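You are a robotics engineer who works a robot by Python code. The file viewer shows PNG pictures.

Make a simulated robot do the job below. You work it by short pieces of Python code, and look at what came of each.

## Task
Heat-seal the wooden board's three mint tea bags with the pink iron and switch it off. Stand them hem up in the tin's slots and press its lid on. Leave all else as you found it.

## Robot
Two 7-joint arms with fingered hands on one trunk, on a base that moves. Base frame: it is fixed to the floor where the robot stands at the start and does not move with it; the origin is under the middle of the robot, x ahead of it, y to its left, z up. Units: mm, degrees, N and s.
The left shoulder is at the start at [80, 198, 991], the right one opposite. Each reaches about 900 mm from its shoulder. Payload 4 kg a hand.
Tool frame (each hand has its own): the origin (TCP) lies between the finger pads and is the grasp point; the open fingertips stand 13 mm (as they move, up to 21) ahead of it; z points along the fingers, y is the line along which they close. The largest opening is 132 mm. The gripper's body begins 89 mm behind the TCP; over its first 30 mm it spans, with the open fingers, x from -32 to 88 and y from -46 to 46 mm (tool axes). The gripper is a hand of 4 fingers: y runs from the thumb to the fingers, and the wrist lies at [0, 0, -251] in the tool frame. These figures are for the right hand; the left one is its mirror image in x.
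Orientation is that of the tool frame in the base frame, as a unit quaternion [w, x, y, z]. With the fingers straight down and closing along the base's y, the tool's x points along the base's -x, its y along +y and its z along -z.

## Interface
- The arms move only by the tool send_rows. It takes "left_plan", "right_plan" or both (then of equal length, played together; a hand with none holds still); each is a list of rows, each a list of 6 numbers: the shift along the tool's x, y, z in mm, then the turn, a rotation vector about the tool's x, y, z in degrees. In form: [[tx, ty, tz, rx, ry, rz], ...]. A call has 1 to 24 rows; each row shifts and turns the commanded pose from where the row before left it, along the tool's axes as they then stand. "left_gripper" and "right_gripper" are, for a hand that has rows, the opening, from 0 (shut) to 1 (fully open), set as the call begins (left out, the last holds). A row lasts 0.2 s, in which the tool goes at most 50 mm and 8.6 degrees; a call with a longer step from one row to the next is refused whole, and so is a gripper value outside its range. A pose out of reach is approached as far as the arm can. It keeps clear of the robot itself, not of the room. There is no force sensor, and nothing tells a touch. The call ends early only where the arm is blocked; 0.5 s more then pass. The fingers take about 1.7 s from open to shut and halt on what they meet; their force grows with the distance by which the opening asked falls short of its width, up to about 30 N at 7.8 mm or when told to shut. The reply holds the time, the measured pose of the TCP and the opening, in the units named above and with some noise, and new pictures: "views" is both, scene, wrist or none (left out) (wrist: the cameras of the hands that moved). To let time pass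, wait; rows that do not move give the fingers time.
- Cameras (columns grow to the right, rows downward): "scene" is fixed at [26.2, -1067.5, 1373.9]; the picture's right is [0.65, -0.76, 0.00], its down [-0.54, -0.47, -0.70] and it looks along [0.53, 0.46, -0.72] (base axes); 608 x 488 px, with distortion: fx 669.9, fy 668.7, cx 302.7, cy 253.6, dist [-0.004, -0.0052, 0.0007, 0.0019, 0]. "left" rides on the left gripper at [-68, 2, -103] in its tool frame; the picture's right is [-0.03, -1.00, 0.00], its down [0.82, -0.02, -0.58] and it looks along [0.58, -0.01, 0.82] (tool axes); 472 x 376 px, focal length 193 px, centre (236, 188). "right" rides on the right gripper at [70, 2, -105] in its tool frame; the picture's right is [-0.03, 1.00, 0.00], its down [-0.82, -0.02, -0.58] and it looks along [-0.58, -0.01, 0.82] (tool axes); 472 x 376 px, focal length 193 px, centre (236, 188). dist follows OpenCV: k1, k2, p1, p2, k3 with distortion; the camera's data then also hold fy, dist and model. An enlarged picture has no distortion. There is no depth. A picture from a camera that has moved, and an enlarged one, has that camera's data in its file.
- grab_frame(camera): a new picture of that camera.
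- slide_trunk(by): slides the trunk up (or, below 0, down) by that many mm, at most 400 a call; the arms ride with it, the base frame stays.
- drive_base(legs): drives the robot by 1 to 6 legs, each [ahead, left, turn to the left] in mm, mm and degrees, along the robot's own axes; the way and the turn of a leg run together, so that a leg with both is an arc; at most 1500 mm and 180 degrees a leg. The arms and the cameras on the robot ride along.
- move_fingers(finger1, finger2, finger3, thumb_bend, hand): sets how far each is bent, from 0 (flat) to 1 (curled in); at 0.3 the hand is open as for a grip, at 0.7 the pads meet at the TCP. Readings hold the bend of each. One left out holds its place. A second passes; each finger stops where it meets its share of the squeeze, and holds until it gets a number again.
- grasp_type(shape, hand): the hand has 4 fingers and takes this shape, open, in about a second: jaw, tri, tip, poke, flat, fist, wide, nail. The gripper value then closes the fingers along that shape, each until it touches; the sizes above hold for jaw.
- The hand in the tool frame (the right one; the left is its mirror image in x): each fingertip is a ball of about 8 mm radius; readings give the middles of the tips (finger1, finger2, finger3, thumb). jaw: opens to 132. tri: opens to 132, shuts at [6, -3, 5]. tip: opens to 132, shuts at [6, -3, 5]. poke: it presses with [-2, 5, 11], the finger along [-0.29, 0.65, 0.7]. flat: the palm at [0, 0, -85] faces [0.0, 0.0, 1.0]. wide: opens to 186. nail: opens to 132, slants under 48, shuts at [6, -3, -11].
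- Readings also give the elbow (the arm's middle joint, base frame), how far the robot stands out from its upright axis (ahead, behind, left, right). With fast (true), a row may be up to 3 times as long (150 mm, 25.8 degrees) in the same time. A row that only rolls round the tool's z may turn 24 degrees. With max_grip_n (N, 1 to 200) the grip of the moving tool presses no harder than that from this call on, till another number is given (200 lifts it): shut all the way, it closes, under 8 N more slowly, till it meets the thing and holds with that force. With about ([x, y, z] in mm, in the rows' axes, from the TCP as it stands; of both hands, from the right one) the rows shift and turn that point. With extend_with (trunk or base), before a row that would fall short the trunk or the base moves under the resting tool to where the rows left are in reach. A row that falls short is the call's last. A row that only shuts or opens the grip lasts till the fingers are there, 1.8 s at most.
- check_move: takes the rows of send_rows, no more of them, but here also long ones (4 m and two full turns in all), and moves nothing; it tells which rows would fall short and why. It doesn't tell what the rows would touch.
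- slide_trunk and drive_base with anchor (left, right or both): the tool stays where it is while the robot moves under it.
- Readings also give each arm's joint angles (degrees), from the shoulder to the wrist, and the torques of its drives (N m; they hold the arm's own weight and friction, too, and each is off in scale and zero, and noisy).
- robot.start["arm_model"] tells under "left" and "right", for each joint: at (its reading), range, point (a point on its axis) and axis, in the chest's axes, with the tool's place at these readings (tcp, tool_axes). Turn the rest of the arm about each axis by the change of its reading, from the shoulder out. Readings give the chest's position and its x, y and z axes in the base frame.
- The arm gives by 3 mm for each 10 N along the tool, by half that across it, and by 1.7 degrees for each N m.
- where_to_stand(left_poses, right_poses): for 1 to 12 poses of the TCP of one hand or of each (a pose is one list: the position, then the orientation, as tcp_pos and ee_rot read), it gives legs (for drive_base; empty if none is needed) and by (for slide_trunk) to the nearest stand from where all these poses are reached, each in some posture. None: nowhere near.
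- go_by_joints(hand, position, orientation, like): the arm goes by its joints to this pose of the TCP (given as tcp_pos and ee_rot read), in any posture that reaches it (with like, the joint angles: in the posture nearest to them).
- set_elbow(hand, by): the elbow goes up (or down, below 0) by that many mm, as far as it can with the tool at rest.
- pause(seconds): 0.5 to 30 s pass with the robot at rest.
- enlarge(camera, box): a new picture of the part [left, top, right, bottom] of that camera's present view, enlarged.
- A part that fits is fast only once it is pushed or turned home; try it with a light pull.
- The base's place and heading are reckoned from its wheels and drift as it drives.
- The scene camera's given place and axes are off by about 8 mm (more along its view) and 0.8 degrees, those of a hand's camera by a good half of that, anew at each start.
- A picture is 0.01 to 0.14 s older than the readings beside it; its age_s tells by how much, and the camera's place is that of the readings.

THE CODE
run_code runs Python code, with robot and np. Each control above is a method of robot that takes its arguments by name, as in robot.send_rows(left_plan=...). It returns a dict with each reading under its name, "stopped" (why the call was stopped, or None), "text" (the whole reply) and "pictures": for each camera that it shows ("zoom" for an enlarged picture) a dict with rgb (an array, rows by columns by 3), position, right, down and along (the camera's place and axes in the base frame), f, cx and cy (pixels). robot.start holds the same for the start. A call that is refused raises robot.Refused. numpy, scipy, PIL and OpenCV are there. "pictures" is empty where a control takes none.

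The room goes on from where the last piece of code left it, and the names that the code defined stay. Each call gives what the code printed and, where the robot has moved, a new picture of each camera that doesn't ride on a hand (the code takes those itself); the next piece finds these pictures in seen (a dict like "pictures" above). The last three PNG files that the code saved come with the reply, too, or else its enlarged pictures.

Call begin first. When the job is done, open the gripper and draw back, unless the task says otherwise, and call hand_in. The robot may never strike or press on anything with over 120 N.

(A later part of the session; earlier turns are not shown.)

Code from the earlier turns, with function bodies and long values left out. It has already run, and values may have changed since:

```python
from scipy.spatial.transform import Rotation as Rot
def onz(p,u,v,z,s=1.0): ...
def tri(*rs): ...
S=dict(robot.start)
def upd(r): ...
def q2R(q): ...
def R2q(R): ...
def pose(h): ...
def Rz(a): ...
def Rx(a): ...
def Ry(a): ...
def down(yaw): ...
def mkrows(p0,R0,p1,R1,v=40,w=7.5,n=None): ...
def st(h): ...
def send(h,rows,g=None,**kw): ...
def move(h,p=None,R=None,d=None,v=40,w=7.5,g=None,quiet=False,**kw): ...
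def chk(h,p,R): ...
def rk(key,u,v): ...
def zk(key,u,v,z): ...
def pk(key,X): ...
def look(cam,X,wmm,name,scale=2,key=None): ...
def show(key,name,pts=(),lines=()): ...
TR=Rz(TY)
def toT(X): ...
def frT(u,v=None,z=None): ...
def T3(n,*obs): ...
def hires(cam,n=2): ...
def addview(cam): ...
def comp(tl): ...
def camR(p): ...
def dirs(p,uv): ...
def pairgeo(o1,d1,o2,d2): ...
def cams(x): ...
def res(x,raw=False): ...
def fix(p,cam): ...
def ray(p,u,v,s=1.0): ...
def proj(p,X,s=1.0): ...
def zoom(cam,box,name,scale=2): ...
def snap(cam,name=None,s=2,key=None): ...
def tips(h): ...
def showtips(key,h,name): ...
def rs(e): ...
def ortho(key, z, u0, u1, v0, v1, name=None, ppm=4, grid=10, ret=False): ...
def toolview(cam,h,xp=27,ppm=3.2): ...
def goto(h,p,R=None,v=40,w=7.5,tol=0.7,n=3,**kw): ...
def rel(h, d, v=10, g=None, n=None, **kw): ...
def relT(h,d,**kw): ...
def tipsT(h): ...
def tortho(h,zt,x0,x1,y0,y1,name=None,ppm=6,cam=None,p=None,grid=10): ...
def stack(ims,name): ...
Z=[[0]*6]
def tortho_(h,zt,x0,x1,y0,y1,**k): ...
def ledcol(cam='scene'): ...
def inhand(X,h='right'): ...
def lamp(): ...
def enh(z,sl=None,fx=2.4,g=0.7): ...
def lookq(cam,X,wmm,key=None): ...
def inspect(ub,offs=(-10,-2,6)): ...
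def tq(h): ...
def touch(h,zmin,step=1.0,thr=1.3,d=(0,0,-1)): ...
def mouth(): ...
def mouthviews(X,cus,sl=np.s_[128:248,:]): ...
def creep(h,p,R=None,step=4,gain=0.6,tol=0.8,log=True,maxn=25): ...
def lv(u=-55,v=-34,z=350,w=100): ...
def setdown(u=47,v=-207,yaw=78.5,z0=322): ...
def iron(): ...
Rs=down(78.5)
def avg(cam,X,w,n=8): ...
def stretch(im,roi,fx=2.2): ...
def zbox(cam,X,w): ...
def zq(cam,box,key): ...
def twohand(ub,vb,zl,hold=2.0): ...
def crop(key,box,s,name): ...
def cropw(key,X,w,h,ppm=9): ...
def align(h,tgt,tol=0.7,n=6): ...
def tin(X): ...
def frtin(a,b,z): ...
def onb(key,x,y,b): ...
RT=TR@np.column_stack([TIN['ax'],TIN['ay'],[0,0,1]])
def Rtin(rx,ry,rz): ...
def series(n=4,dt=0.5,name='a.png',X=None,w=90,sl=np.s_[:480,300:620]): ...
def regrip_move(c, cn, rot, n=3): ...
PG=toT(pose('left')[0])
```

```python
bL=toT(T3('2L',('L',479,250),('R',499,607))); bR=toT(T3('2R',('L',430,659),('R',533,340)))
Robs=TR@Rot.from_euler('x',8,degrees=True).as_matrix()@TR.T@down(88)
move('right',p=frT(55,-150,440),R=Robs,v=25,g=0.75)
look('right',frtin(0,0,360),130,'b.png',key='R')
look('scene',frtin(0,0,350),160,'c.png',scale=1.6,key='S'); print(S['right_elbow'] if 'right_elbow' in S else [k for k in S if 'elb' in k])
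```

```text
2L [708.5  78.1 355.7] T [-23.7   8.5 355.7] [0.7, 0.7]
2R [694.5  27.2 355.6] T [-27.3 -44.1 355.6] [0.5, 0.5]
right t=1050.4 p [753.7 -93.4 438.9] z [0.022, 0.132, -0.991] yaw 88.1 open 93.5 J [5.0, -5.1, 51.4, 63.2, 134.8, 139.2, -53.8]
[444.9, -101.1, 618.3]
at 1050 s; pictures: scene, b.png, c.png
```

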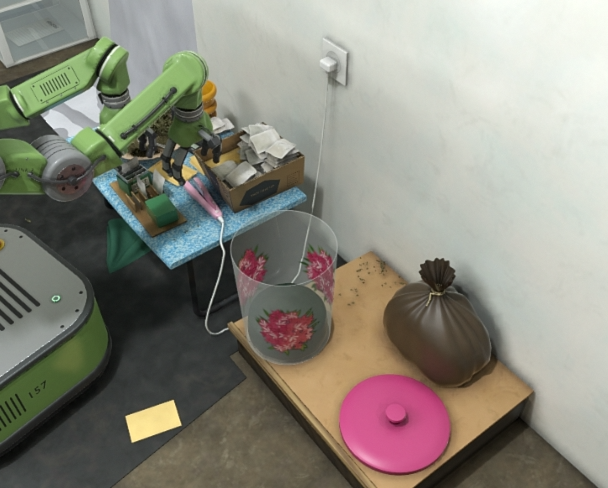

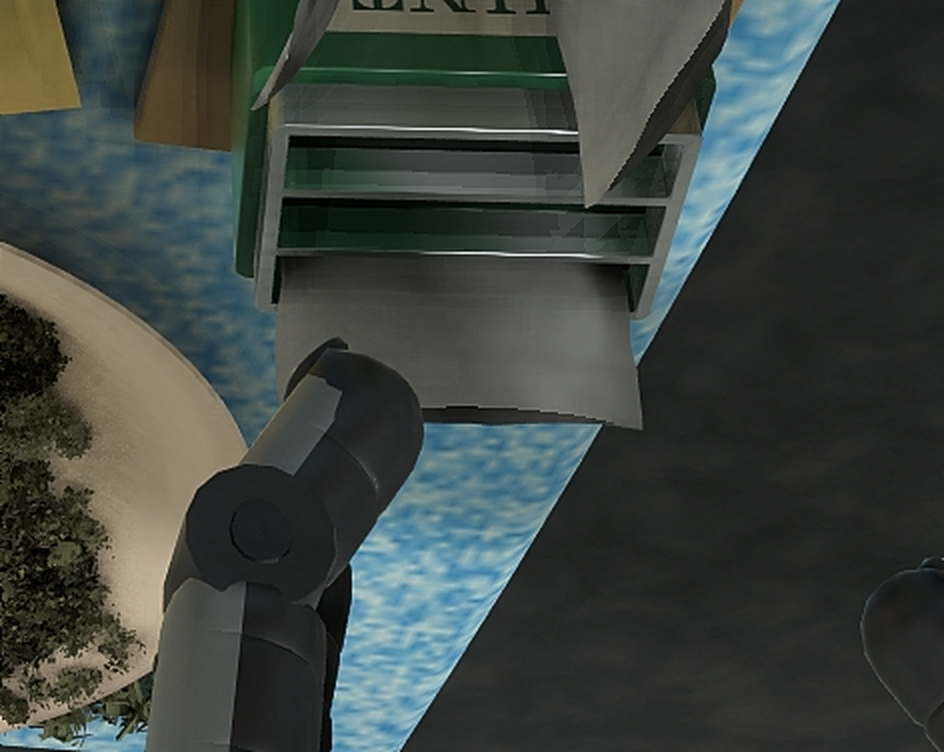

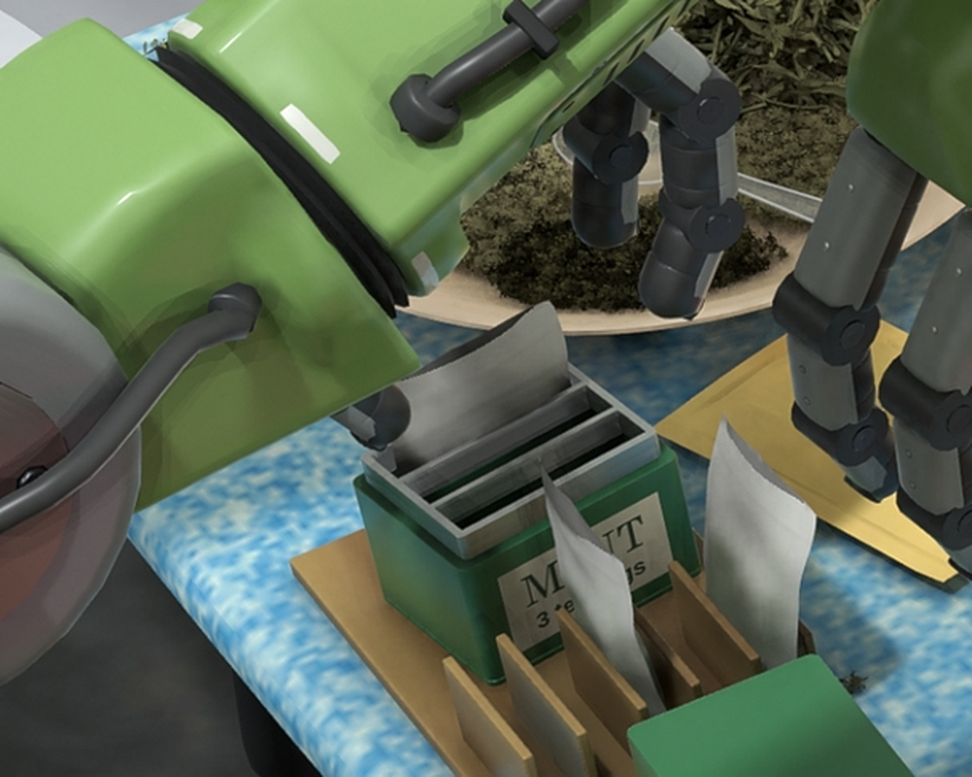

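```python
move('right',p=frT(32,-160,450),R=Robs,v=25,g=1.0,quiet=True)
Rg=down(75.3)
move('left',p=frT(-26,-17.8,390),R=Rg,v=15,g=0.14,quiet=True); upd(robot.pause(seconds=0.6))
creep('left',frT(-26,-17.8,374),Rg,step=8,log=False)
creep('left',frT(-26,-17.8,353.5),Rg,step=5); align('left',[-26,-17.8,353.5],tol=1.0)
send('left',Z,g=0,max_grip_n=2); st('left'); PG=toT(pose('left')[0]); print(PG,S['left_fingertips'])
relT('left',[2,0,20],v=7)
look('left',frT(-22,-18,345),110,'a.png',key='L'); print(S['time'],S['left_fingertips'])
look('right',frT(-22,-18,345),110,'b.png',key='R')
```

```text
POS ERR [ 1.8 -2.9  0.4]
creep left [-26.  -18.1 353.6] t 1059.7 [[0.1, 0.2, -0.2], [-0.8, 1.0, 0.3], [0.2, 0.5, -0.2], [-0.2, -0.9, 0.2], [2.0, 0.7, 1.1], [-0.0, -0.3, 0.1]]
aligned [-26.  -18.1 353.6]
left t=1061.0 p [701.   52.3 353.8] z [-0.003, 0.0, -1.0] yaw 75.3 open 0.0 J [-33.4, 12.1, 18.7, 68.9, 136.8, 123.9, -24.6]
[-25.9 -18.2 353.8] [[-18.0, 8.7, 7.0], [18.2, 7.0, 7.6], [18.1, -8.7, 7.8], [-18.0, -8.1, 7.2]]
1062.1 [[-17.5, 9.9, 8.3], [18.2, 7.0, 7.6], [18.1, -8.7, 7.8], [-18.2, -7.6, 7.1]]
at 1062 s; pictures: scene, a.png, b.png
```

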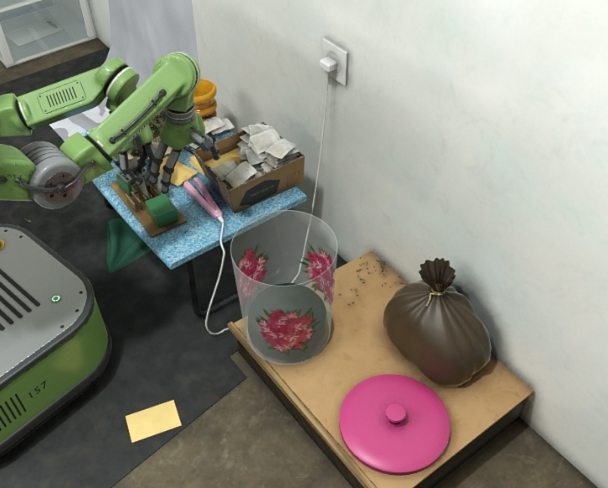

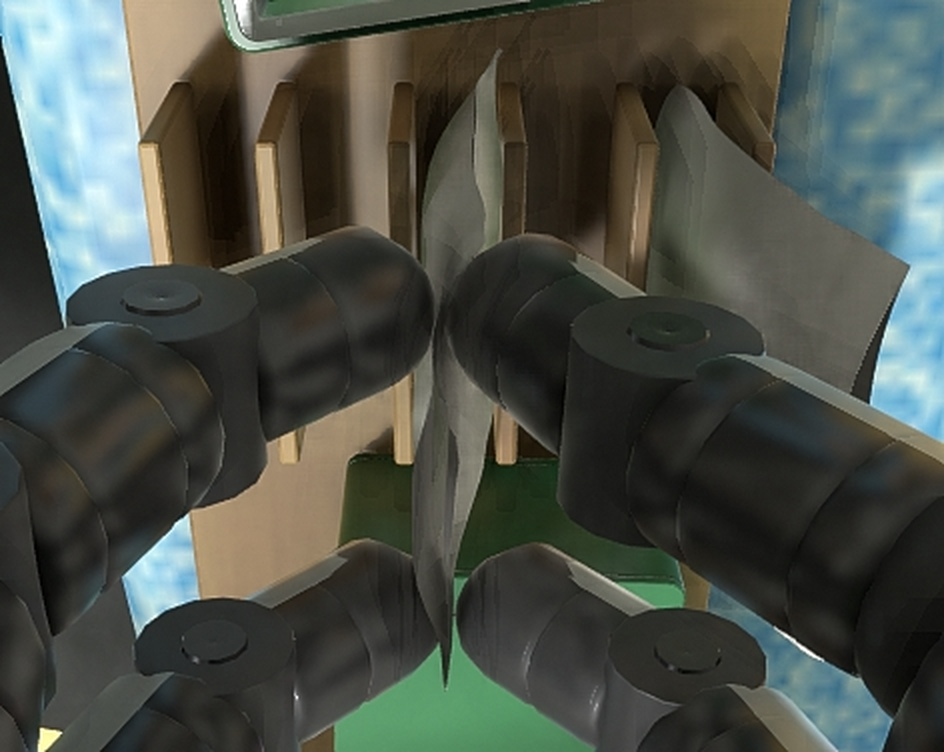

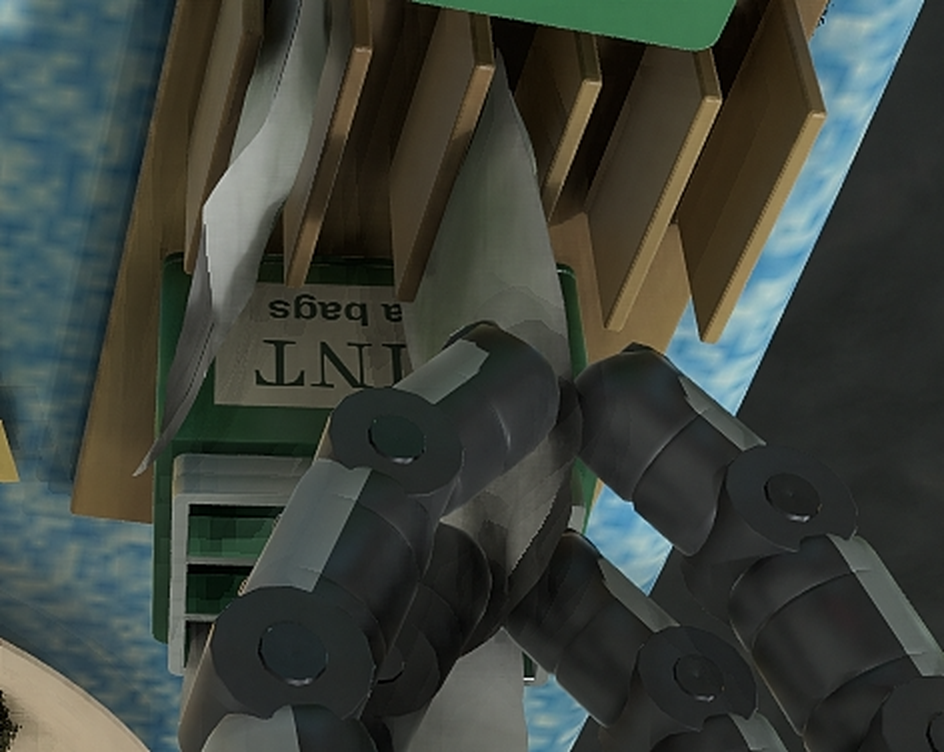

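```python
relT('left',[1,0,56],v=14)
R1=Rtin(-3,0,-2)
move('left',p=frtin(0,-2,430),R=R1,v=14,w=7,quiet=True)
rel('left',frtin(0,-2,411)-pose('left')[0],n=3)
upd(robot.pause(seconds=0.5))
look('right',frtin(0,0,350),120,'b.png',key='R')
look('left',frtin(0,0,345),90,'a.png',key='L')
look('scene',frtin(0,0,350),120,'c.png',scale=1.6,key='S'); print(tin(pose('left')[0]),S['left_fingertips'])
```

```text
POS ERR [0.5 1.6 2.6]
[ -1.3  -3.1 409.7] [[-17.5, 9.9, 8.3], [17.3, 8.9, 9.0], [18.1, -8.7, 7.8], [-18.0, -6.3, 7.0]]
at 1074 s; pictures: scene, b.png, a.png, c.png
```

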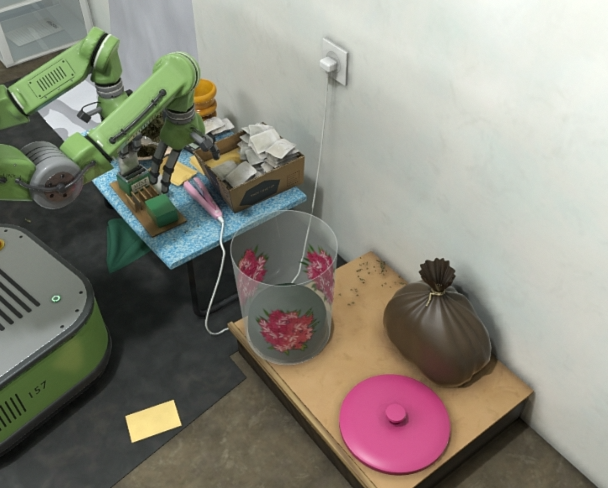

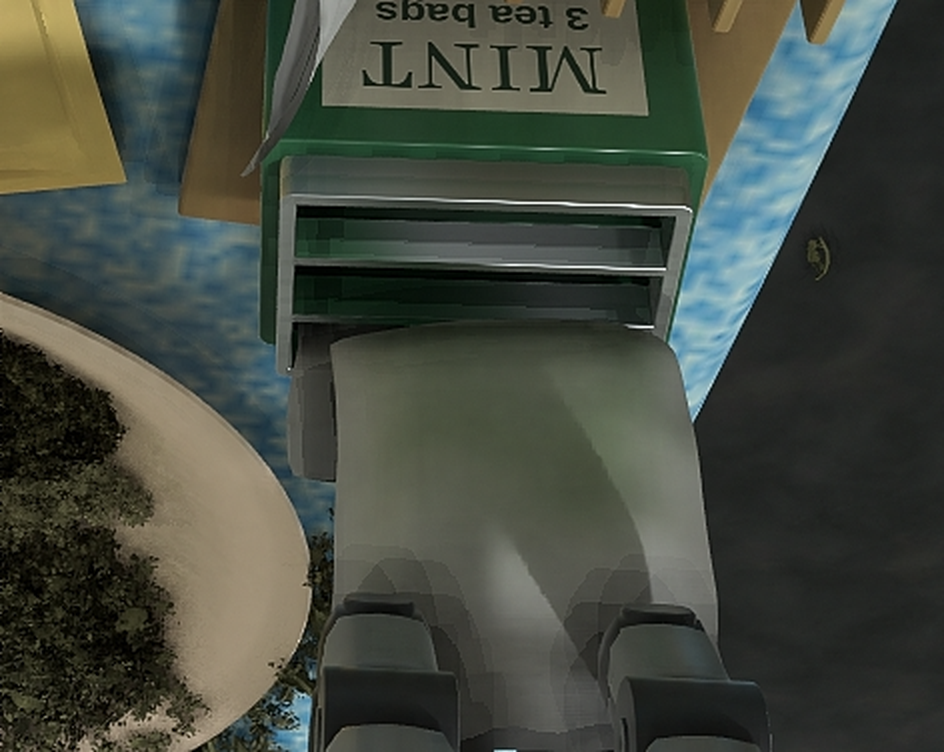

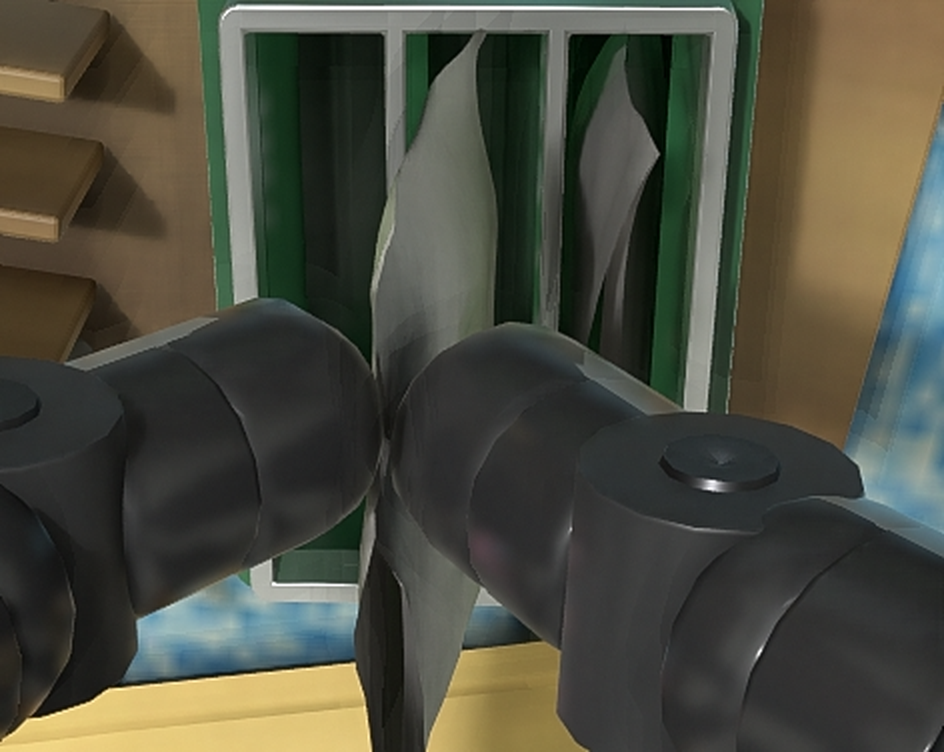

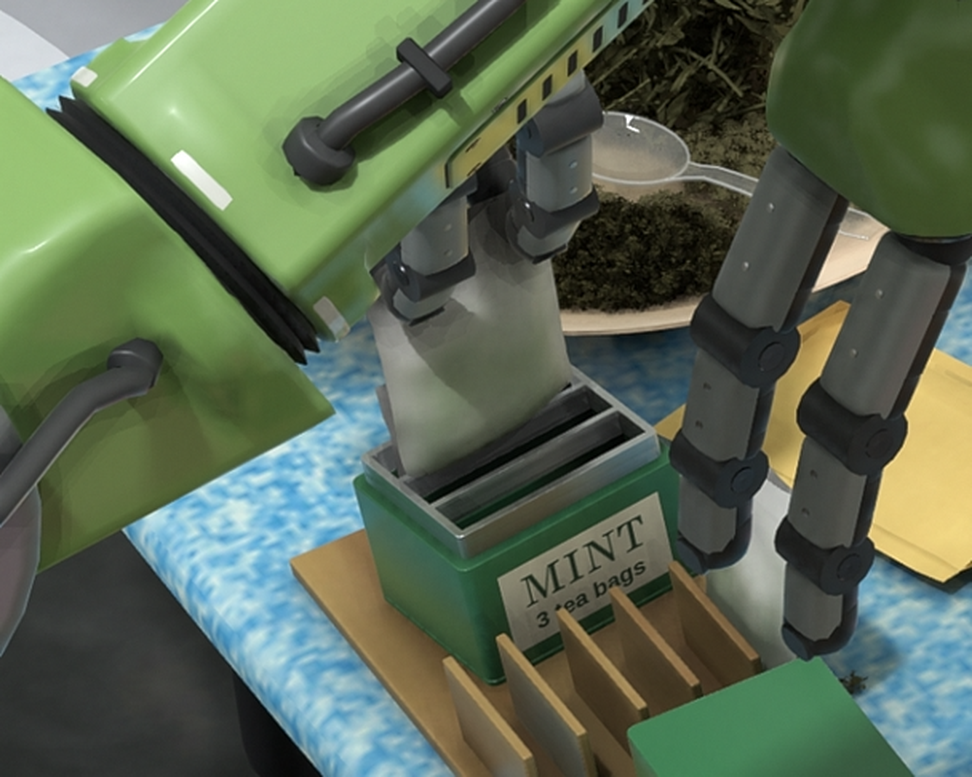

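```python
n_=tin(T3('near',('L',481,32),('S',408,476),('R',672,346))); f_=tin(T3('far',('R',331,347),('S',571,384))); print(n_,f_)
print([onb('R',x,y,b) for x,y,b in [(331,347,0),(334,590,-2),(672,346,0),(716,610,-2)]])
f2=onb('R',331,347,n_[1]+1.0); f_=(f_+f2)/2
c=(n_+f_)/2; tilt=np.degrees(np.arctan2(f_[2]-n_[2],f_[0]-n_[0])); print(c,tilt)
regrip_move(c,[0,1.0,339],[0,np.clip(tilt*0.8,-6,6),0])
look('left',frtin(0,0,340),90,'a.png',key='L'); look('right',frtin(0,0,345),120,'b.png',key='R'); look('scene',frtin(0,0,350),120,'c.png',scale=1.6,key='S'); print(tin(pose('left')[0]))
```

```text
near [689.6 115.1 342.1] T [-49.6  41.  342.1] [0.6, 1.1, 0.9]
far [741.7 111.2 343.7] T [  2.3  47.6 343.7] [1.3, 1.3]
[-30.3  -0.5 342.1] [ 22.    0.  343.7]
[array([ 22.3,  -0. , 345.2]), array([ 21.5,  -2. , 387. ]), array([-30.4,  -0. , 342.9]), array([-31.8,  -2. , 388.1])]
[ -4.1  -0.1 343.2] 2.401846902961789
[  6.5  -1.2 404.5]
at 1082 s; pictures: scene, a.png, b.png, c.png
```

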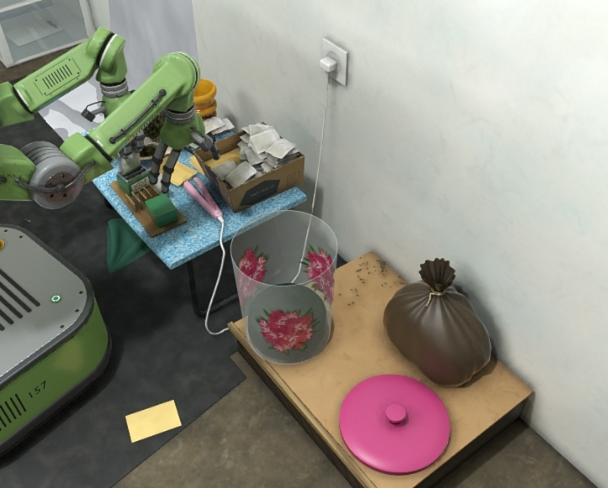

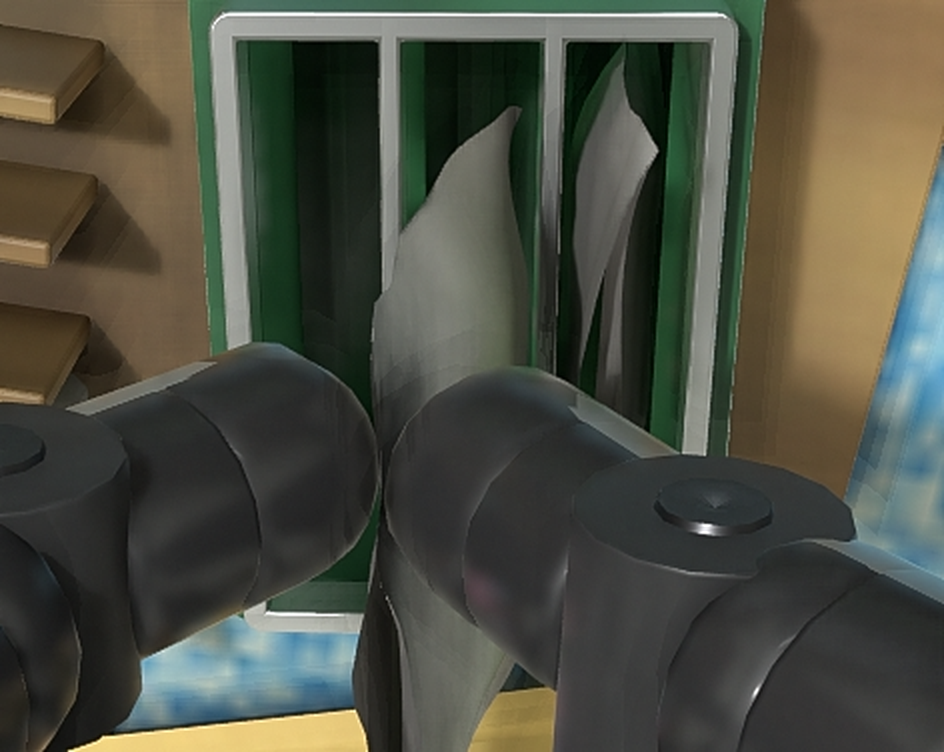

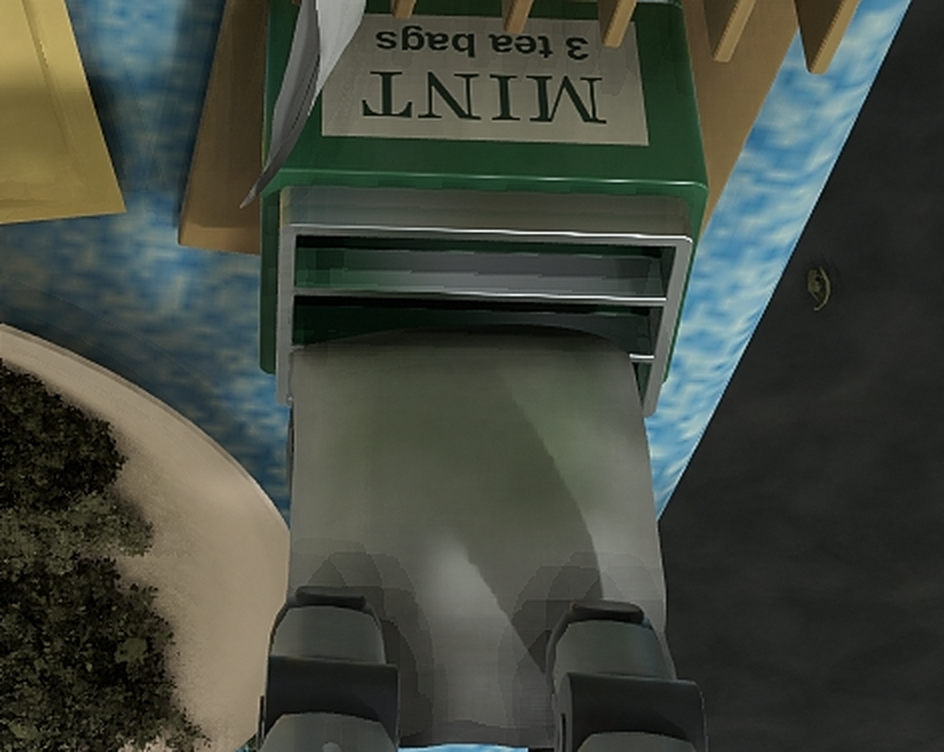

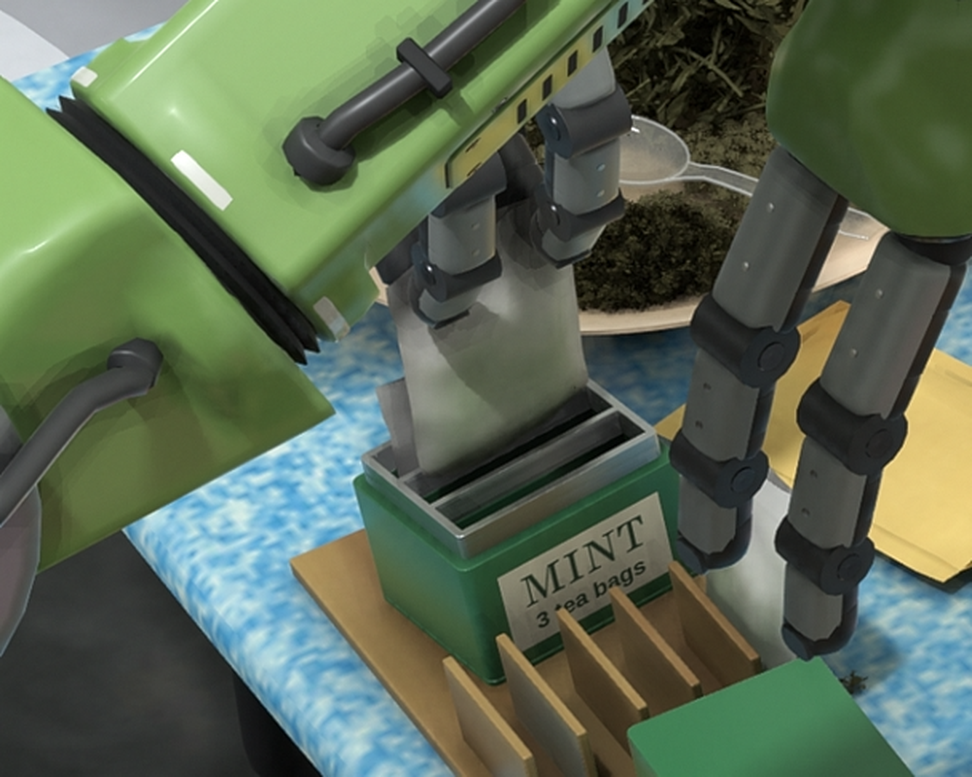

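```python
n_=tin(T3('near',('L',516,107),('S',425,474),('R',630,349))); f_=onb('R',289,352,n_[1]); print(n_,f_)
c=(n_+f_)/2; P=tin(pose('left')[0]); tgt=P+np.array([-c[0],1.3-c[1],0])
for i in range(3):
    e=tgt-tin(pose('left')[0])
    if abs(e[0])<0.8 and abs(e[1])<1.2: break
    rel('left',RT@(e*np.array([.8,.8,0])),n=1)
print(tin(pose('left')[0]),tgt)
rel('left',[0,0,-15],n=4)
look('left',frtin(0,0,340),90,'a.png',key='L'); look('right',frtin(0,0,345),120,'b.png',key='R'); look('scene',frtin(0,0,350),120,'c.png',scale=1.6,key='S'); print(tin(pose('left')[0]))
```

```text
near [696.1 117.8 336.3] T [-43.8  45.  336.3] [0.5, 0.8, 0.7]
[-24.1   2.8 336.3] [ 28.8   2.8 338.9]
[  2.8  -2.2 405.5] [  4.2  -2.7 404.5]
[  3.3  -1.8 388.7]
at 1093 s; pictures: scene, a.png, b.png, c.png
```

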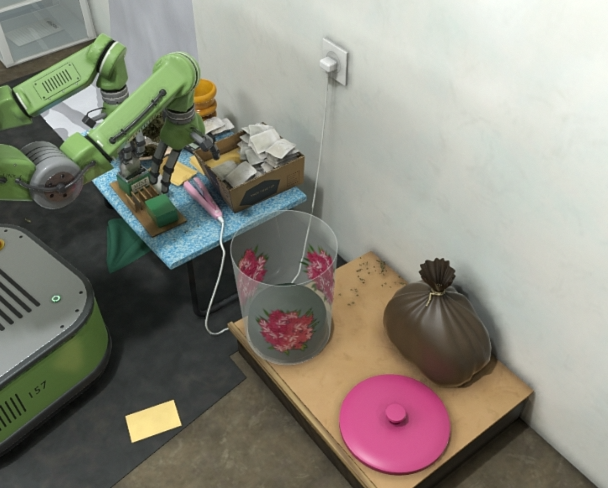

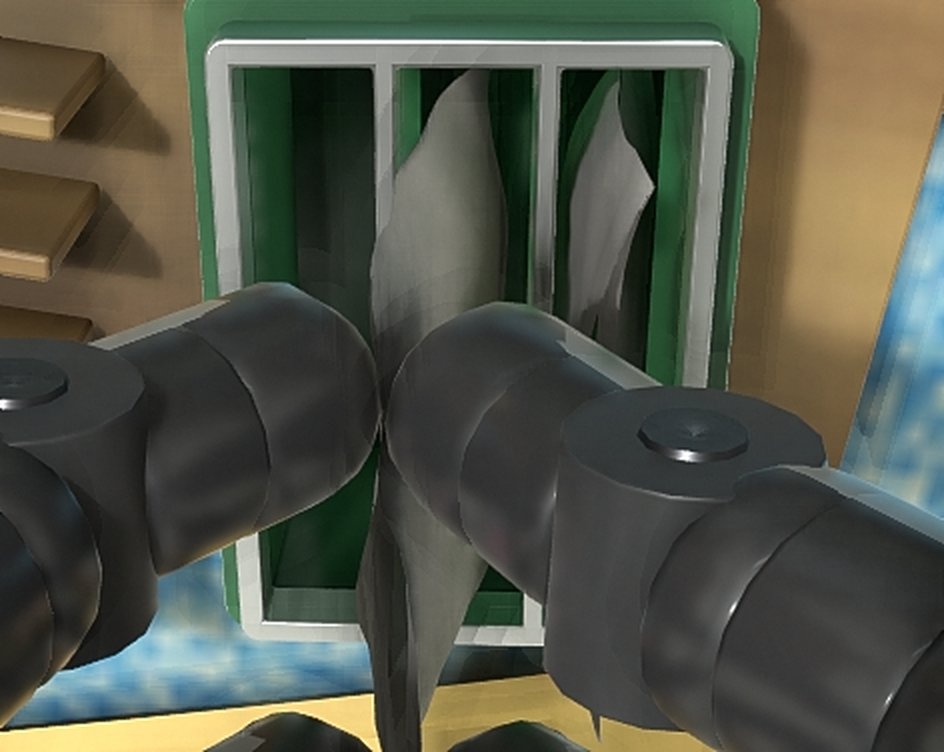

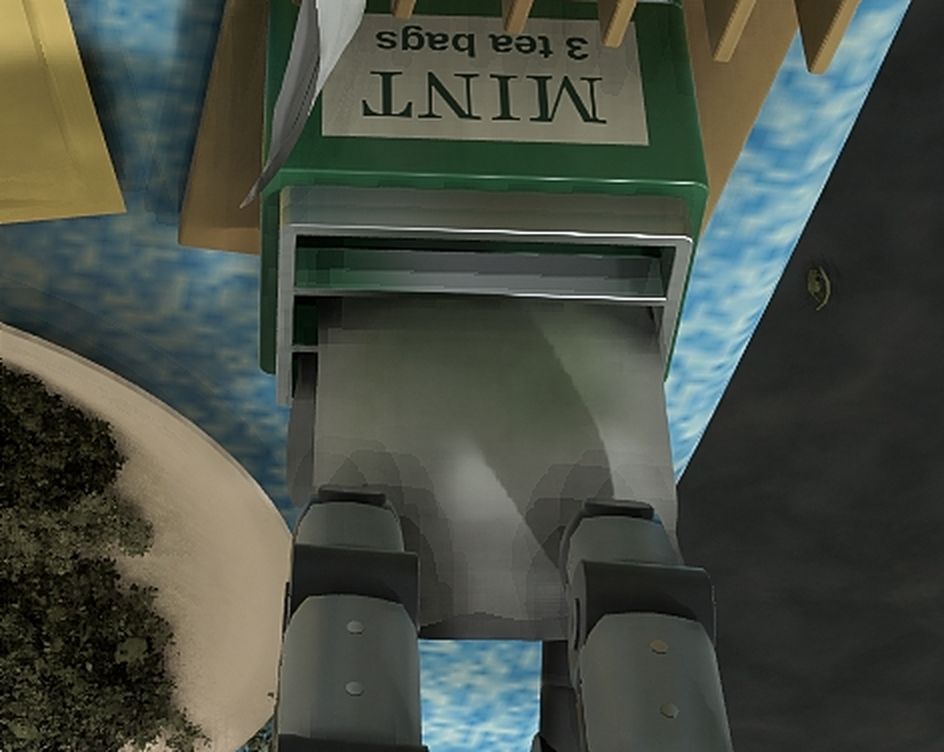

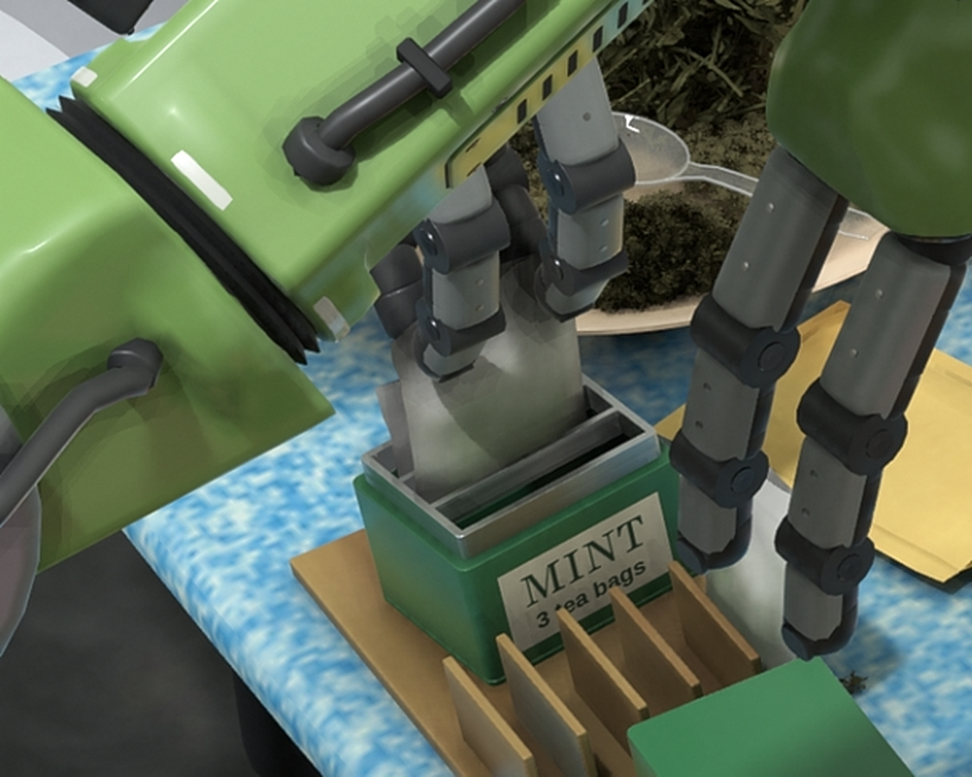

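```python
rel('left',RT@np.array([1.0,0,-13]),n=4); print(tin(pose('left')[0]),[tin(x) for x in tips('left')])
send('left',Z,g=0.12,max_grip_n=200); upd(robot.pause(seconds=0.8)); st('left')
rel('left',[0,0,25],v=8)
look('left',frtin(0,0,340),100,'a.png',key='L'); look('right',frtin(0,0,345),120,'b.png',key='R'); look('scene',frtin(0,0,345),120,'c.png',scale=1.6,key='S'); print(tin(pose('left')[0]))
```

```text
[  2.4  -2.8 376.5] [array([-16.4, -12.7, 369. ]), array([ 19.1, -12.9, 367.5]), array([ 20.4,   3.9, 367.9]), array([-15.4,   2.2, 370.7])]
left t=1098.8 p [722.1 110.  376.8] z [-0.037, -0.05, -0.998] yaw 173.1 open 16.4 J [-23.7, 15.8, 9.6, 80.3, 133.0, 135.3, 57.1]
[  4.6  -1.4 402.1]
at 1100 s; pictures: scene, a.png, b.png, c.png
```

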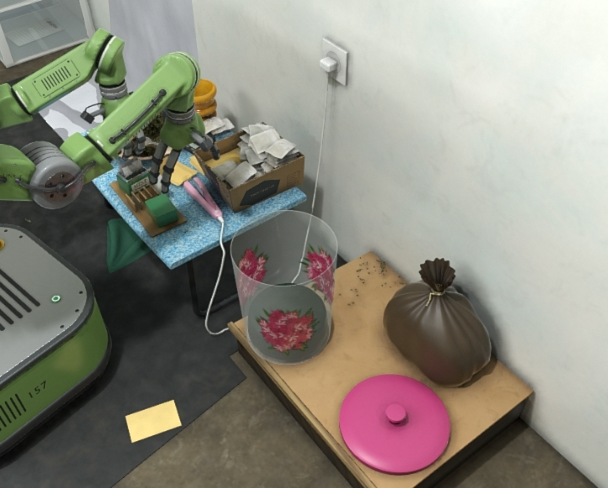

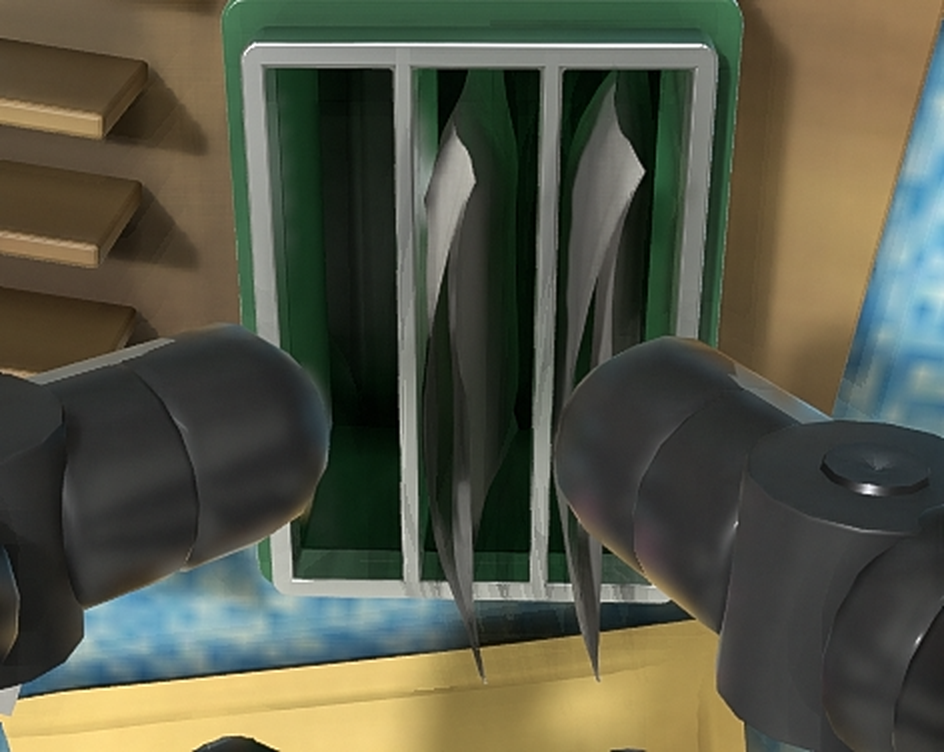

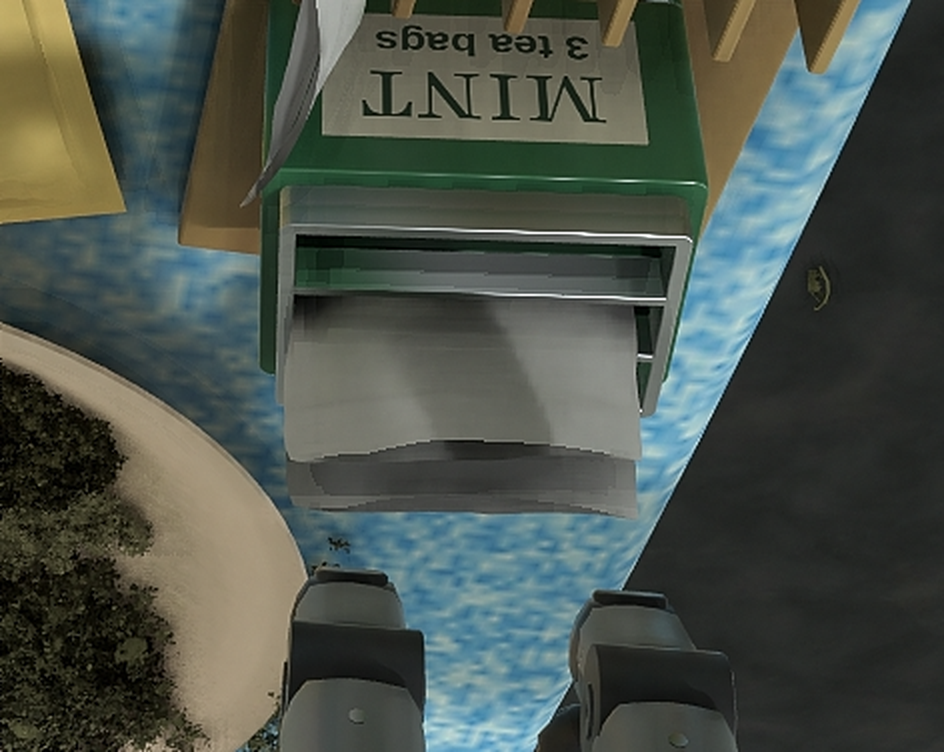

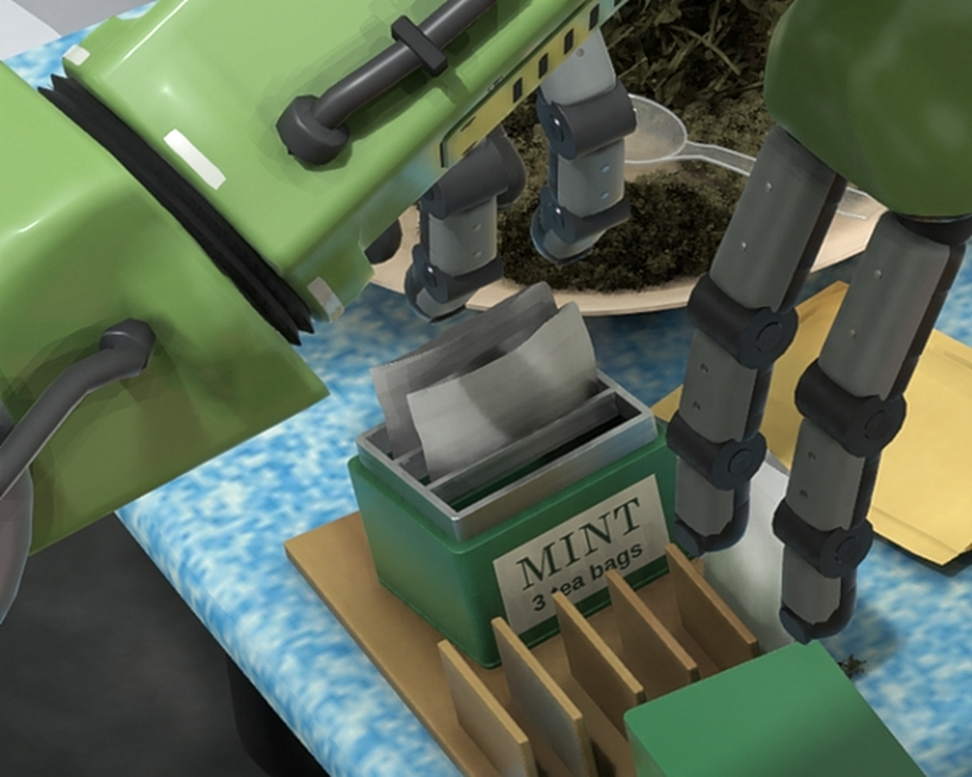

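```python
print(tin(T3('2near',('L',475,181),('R',642,459),('S',407,393))), tin(T3('2far',('L',485,682),('R',288,459),('S',573,303))))
rel('left',[0,0,15],v=15)
move('right',p=frT(25,-185,440),R=Robs,v=25,quiet=True)
move('left',p=frT(20,0,410),R=Rs,v=25,g=0.4,quiet=True)
look('left',frT(18,-28,340),100,'a.png',key='L')
look('right',frT(18,-28,340),100,'b.png',key='R')
```

```text
2near [695.4 115.1 358.1] T [-43.9  42.2 358.1] [1.0, 0.1, 1.0]
2far [747.8 112.4 358. ] T [  8.  50. 358.] [1.2, 0.9, 0.7]
[-24.5  -0.  358.1] [ 27.9   1.7 358. ]
at 1104 s; pictures: scene, a.png, b.png
```

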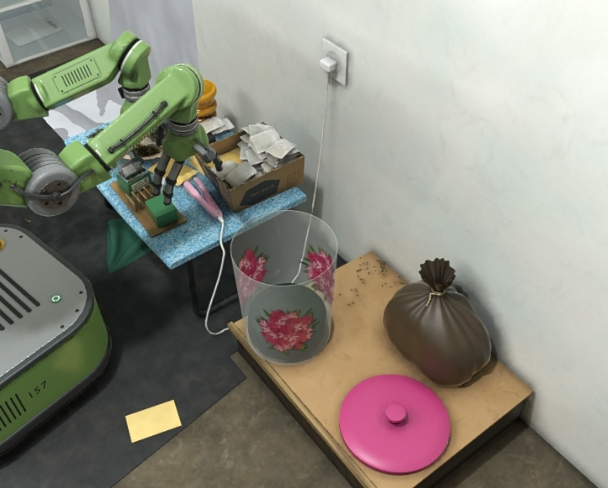

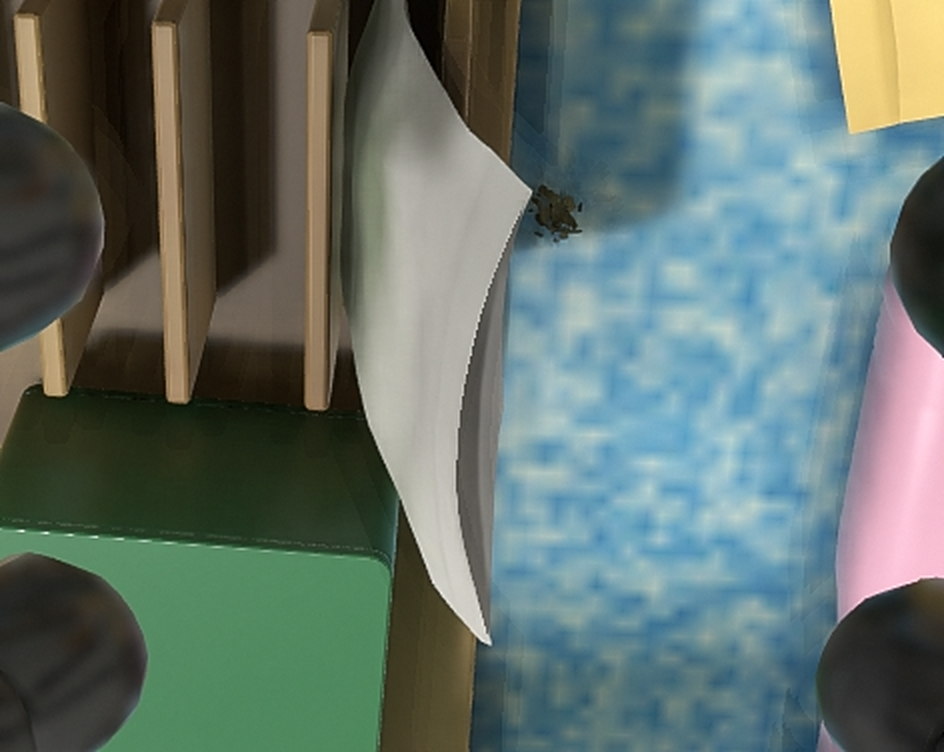

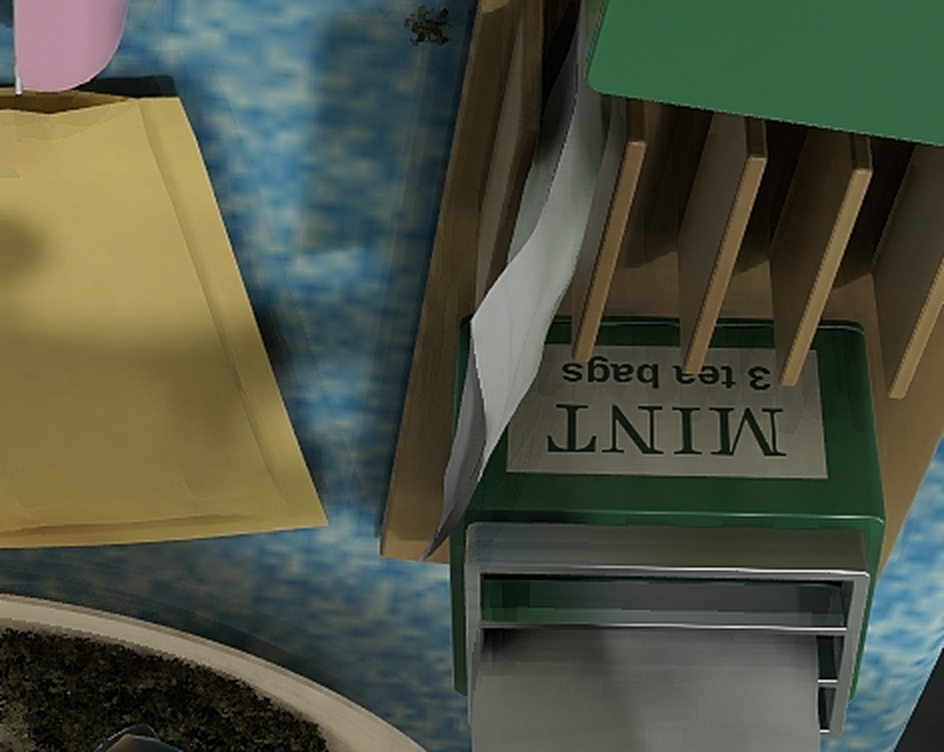

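```python
bL=toT(T3('3L',('L',532,192),('R',425,561))); bR=toT(T3('3R',('L',490,644),('R',471,322)))
c=(bL+bR)/2; tgt=np.array([c[0]-4,c[1],c[2]-1.5]); print(tgt)
Rg=down(77)
move('left',p=frT(tgt[0]+1,tgt[1],390),R=Rg,v=15,g=0.14,quiet=True); upd(robot.pause(seconds=0.6))
creep('left',frT(tgt[0]+1.5,tgt[1],373),Rg,step=8,log=False)
creep('left',frT(*tgt),Rg,step=5); align('left',tgt,tol=1.0)
send('left',Z,g=0,max_grip_n=2); st('left'); PG=toT(pose('left')[0]); print(PG,S['left_fingertips'])
relT('left',[-5,0,20],v=7)
look('left',frT(12,-28,345),110,'a.png',key='L'); print(S['time'],S['left_fingertips'])
look('right',frT(12,-28,345),110,'b.png',key='R')
```

```text
3L [751.6  59.  351.4] T [ 22.4  -1.5 351.4] [0.3, 0.3]
3R [739.7   8.  352.3] T [ 20.9 -54.  352.3] [0.4, 0.4]
[ 17.6 -27.7 350.3]
creep left [ 17.5 -27.4 349.7] t 1110.8 [[0.4, -0.8, 0.2], [0.2, -2.3, -0.6], [2.3, 1.8, 1.0], [-1.4, 0.7, 0.2], [-0.1, 0.4, -0.6]]
aligned [ 17.5 -27.4 349.7]
left t=1112.1 p [741.6  34.7 349.9] z [0.003, 0.002, -1.0] yaw 77.0 open 0.0 J [-32.6, 24.4, 10.8, 60.8, 140.2, 117.6, -20.1]
[ 17.4 -27.4 349.9] [[-17.5, 10.2, 7.4], [18.3, 7.3, 7.3], [18.1, -10.1, 6.3], [-18.5, -6.5, 7.1]]
1113.5 [[-17.5, 10.2, 7.4], [18.3, 7.3, 7.3], [18.1, -10.1, 6.3], [-18.5, -6.5, 7.1]]
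at 1116 s; pictures: scene, a.png, b.png
```

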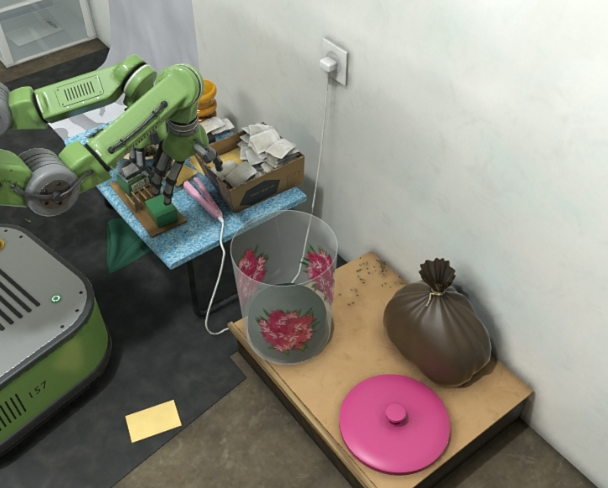

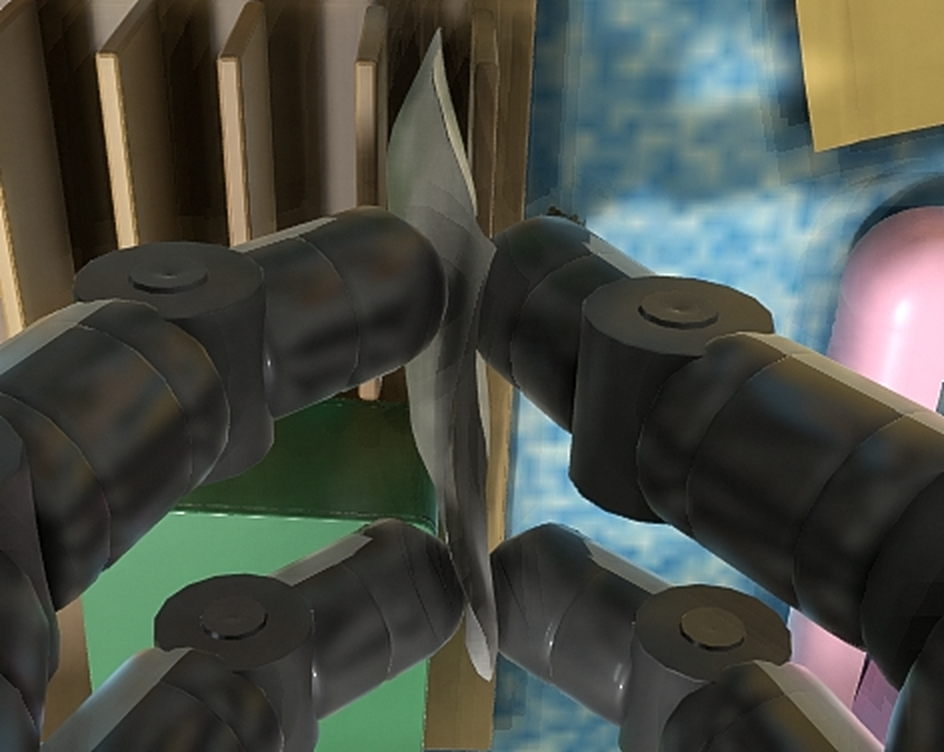

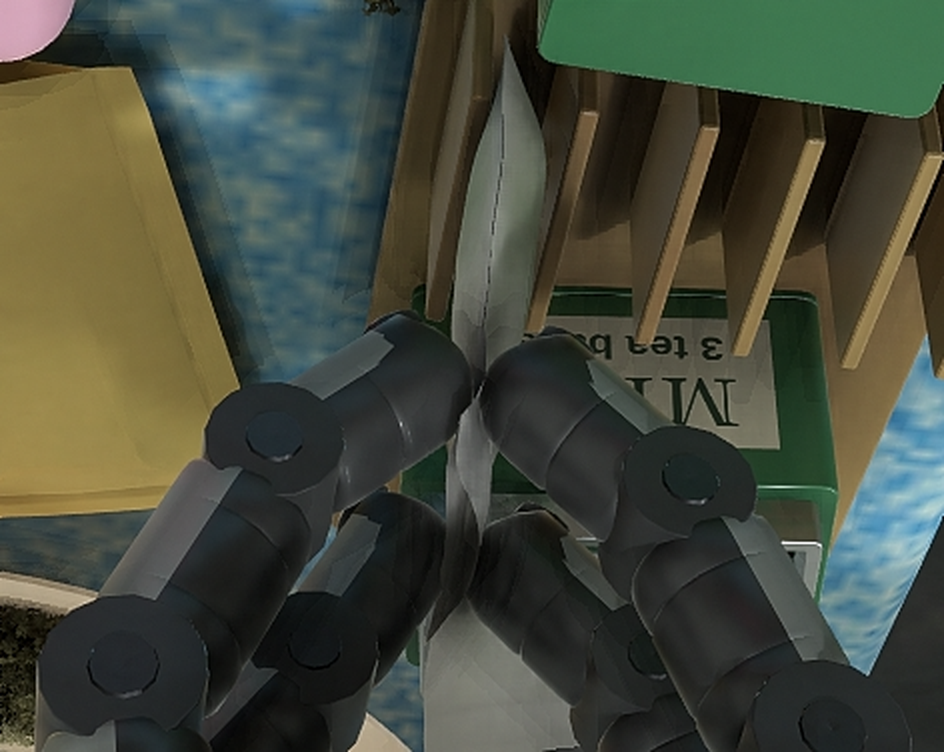

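```python
relT('left',[-1,0,58],v=14)
R1=Rtin(-1,0,-2)
move('left',p=frtin(0,-16,428),R=R1,v=14,w=7,quiet=True)
move('right',p=frT(32,-165,450),R=Robs,v=25,quiet=True)
rel('left',frtin(0,-16,409)-pose('left')[0],n=3)
upd(robot.pause(seconds=0.5))
look('right',frtin(0,-14,350),120,'b.png',key='R')
look('left',frtin(0,-14,345),90,'a.png',key='L')
look('scene',frtin(0,-14,350),120,'c.png',scale=1.6,key='S'); print(tin(pose('left')[0]),S['left_fingertips'])
```

```text
[  0.9 -15.9 409.3] [[-17.6, 9.5, 7.2], [18.5, 7.9, 7.2], [18.7, -8.8, 6.2], [-18.2, -6.9, 7.8]]
at 1132 s; pictures: scene, b.png, a.png, c.png
```

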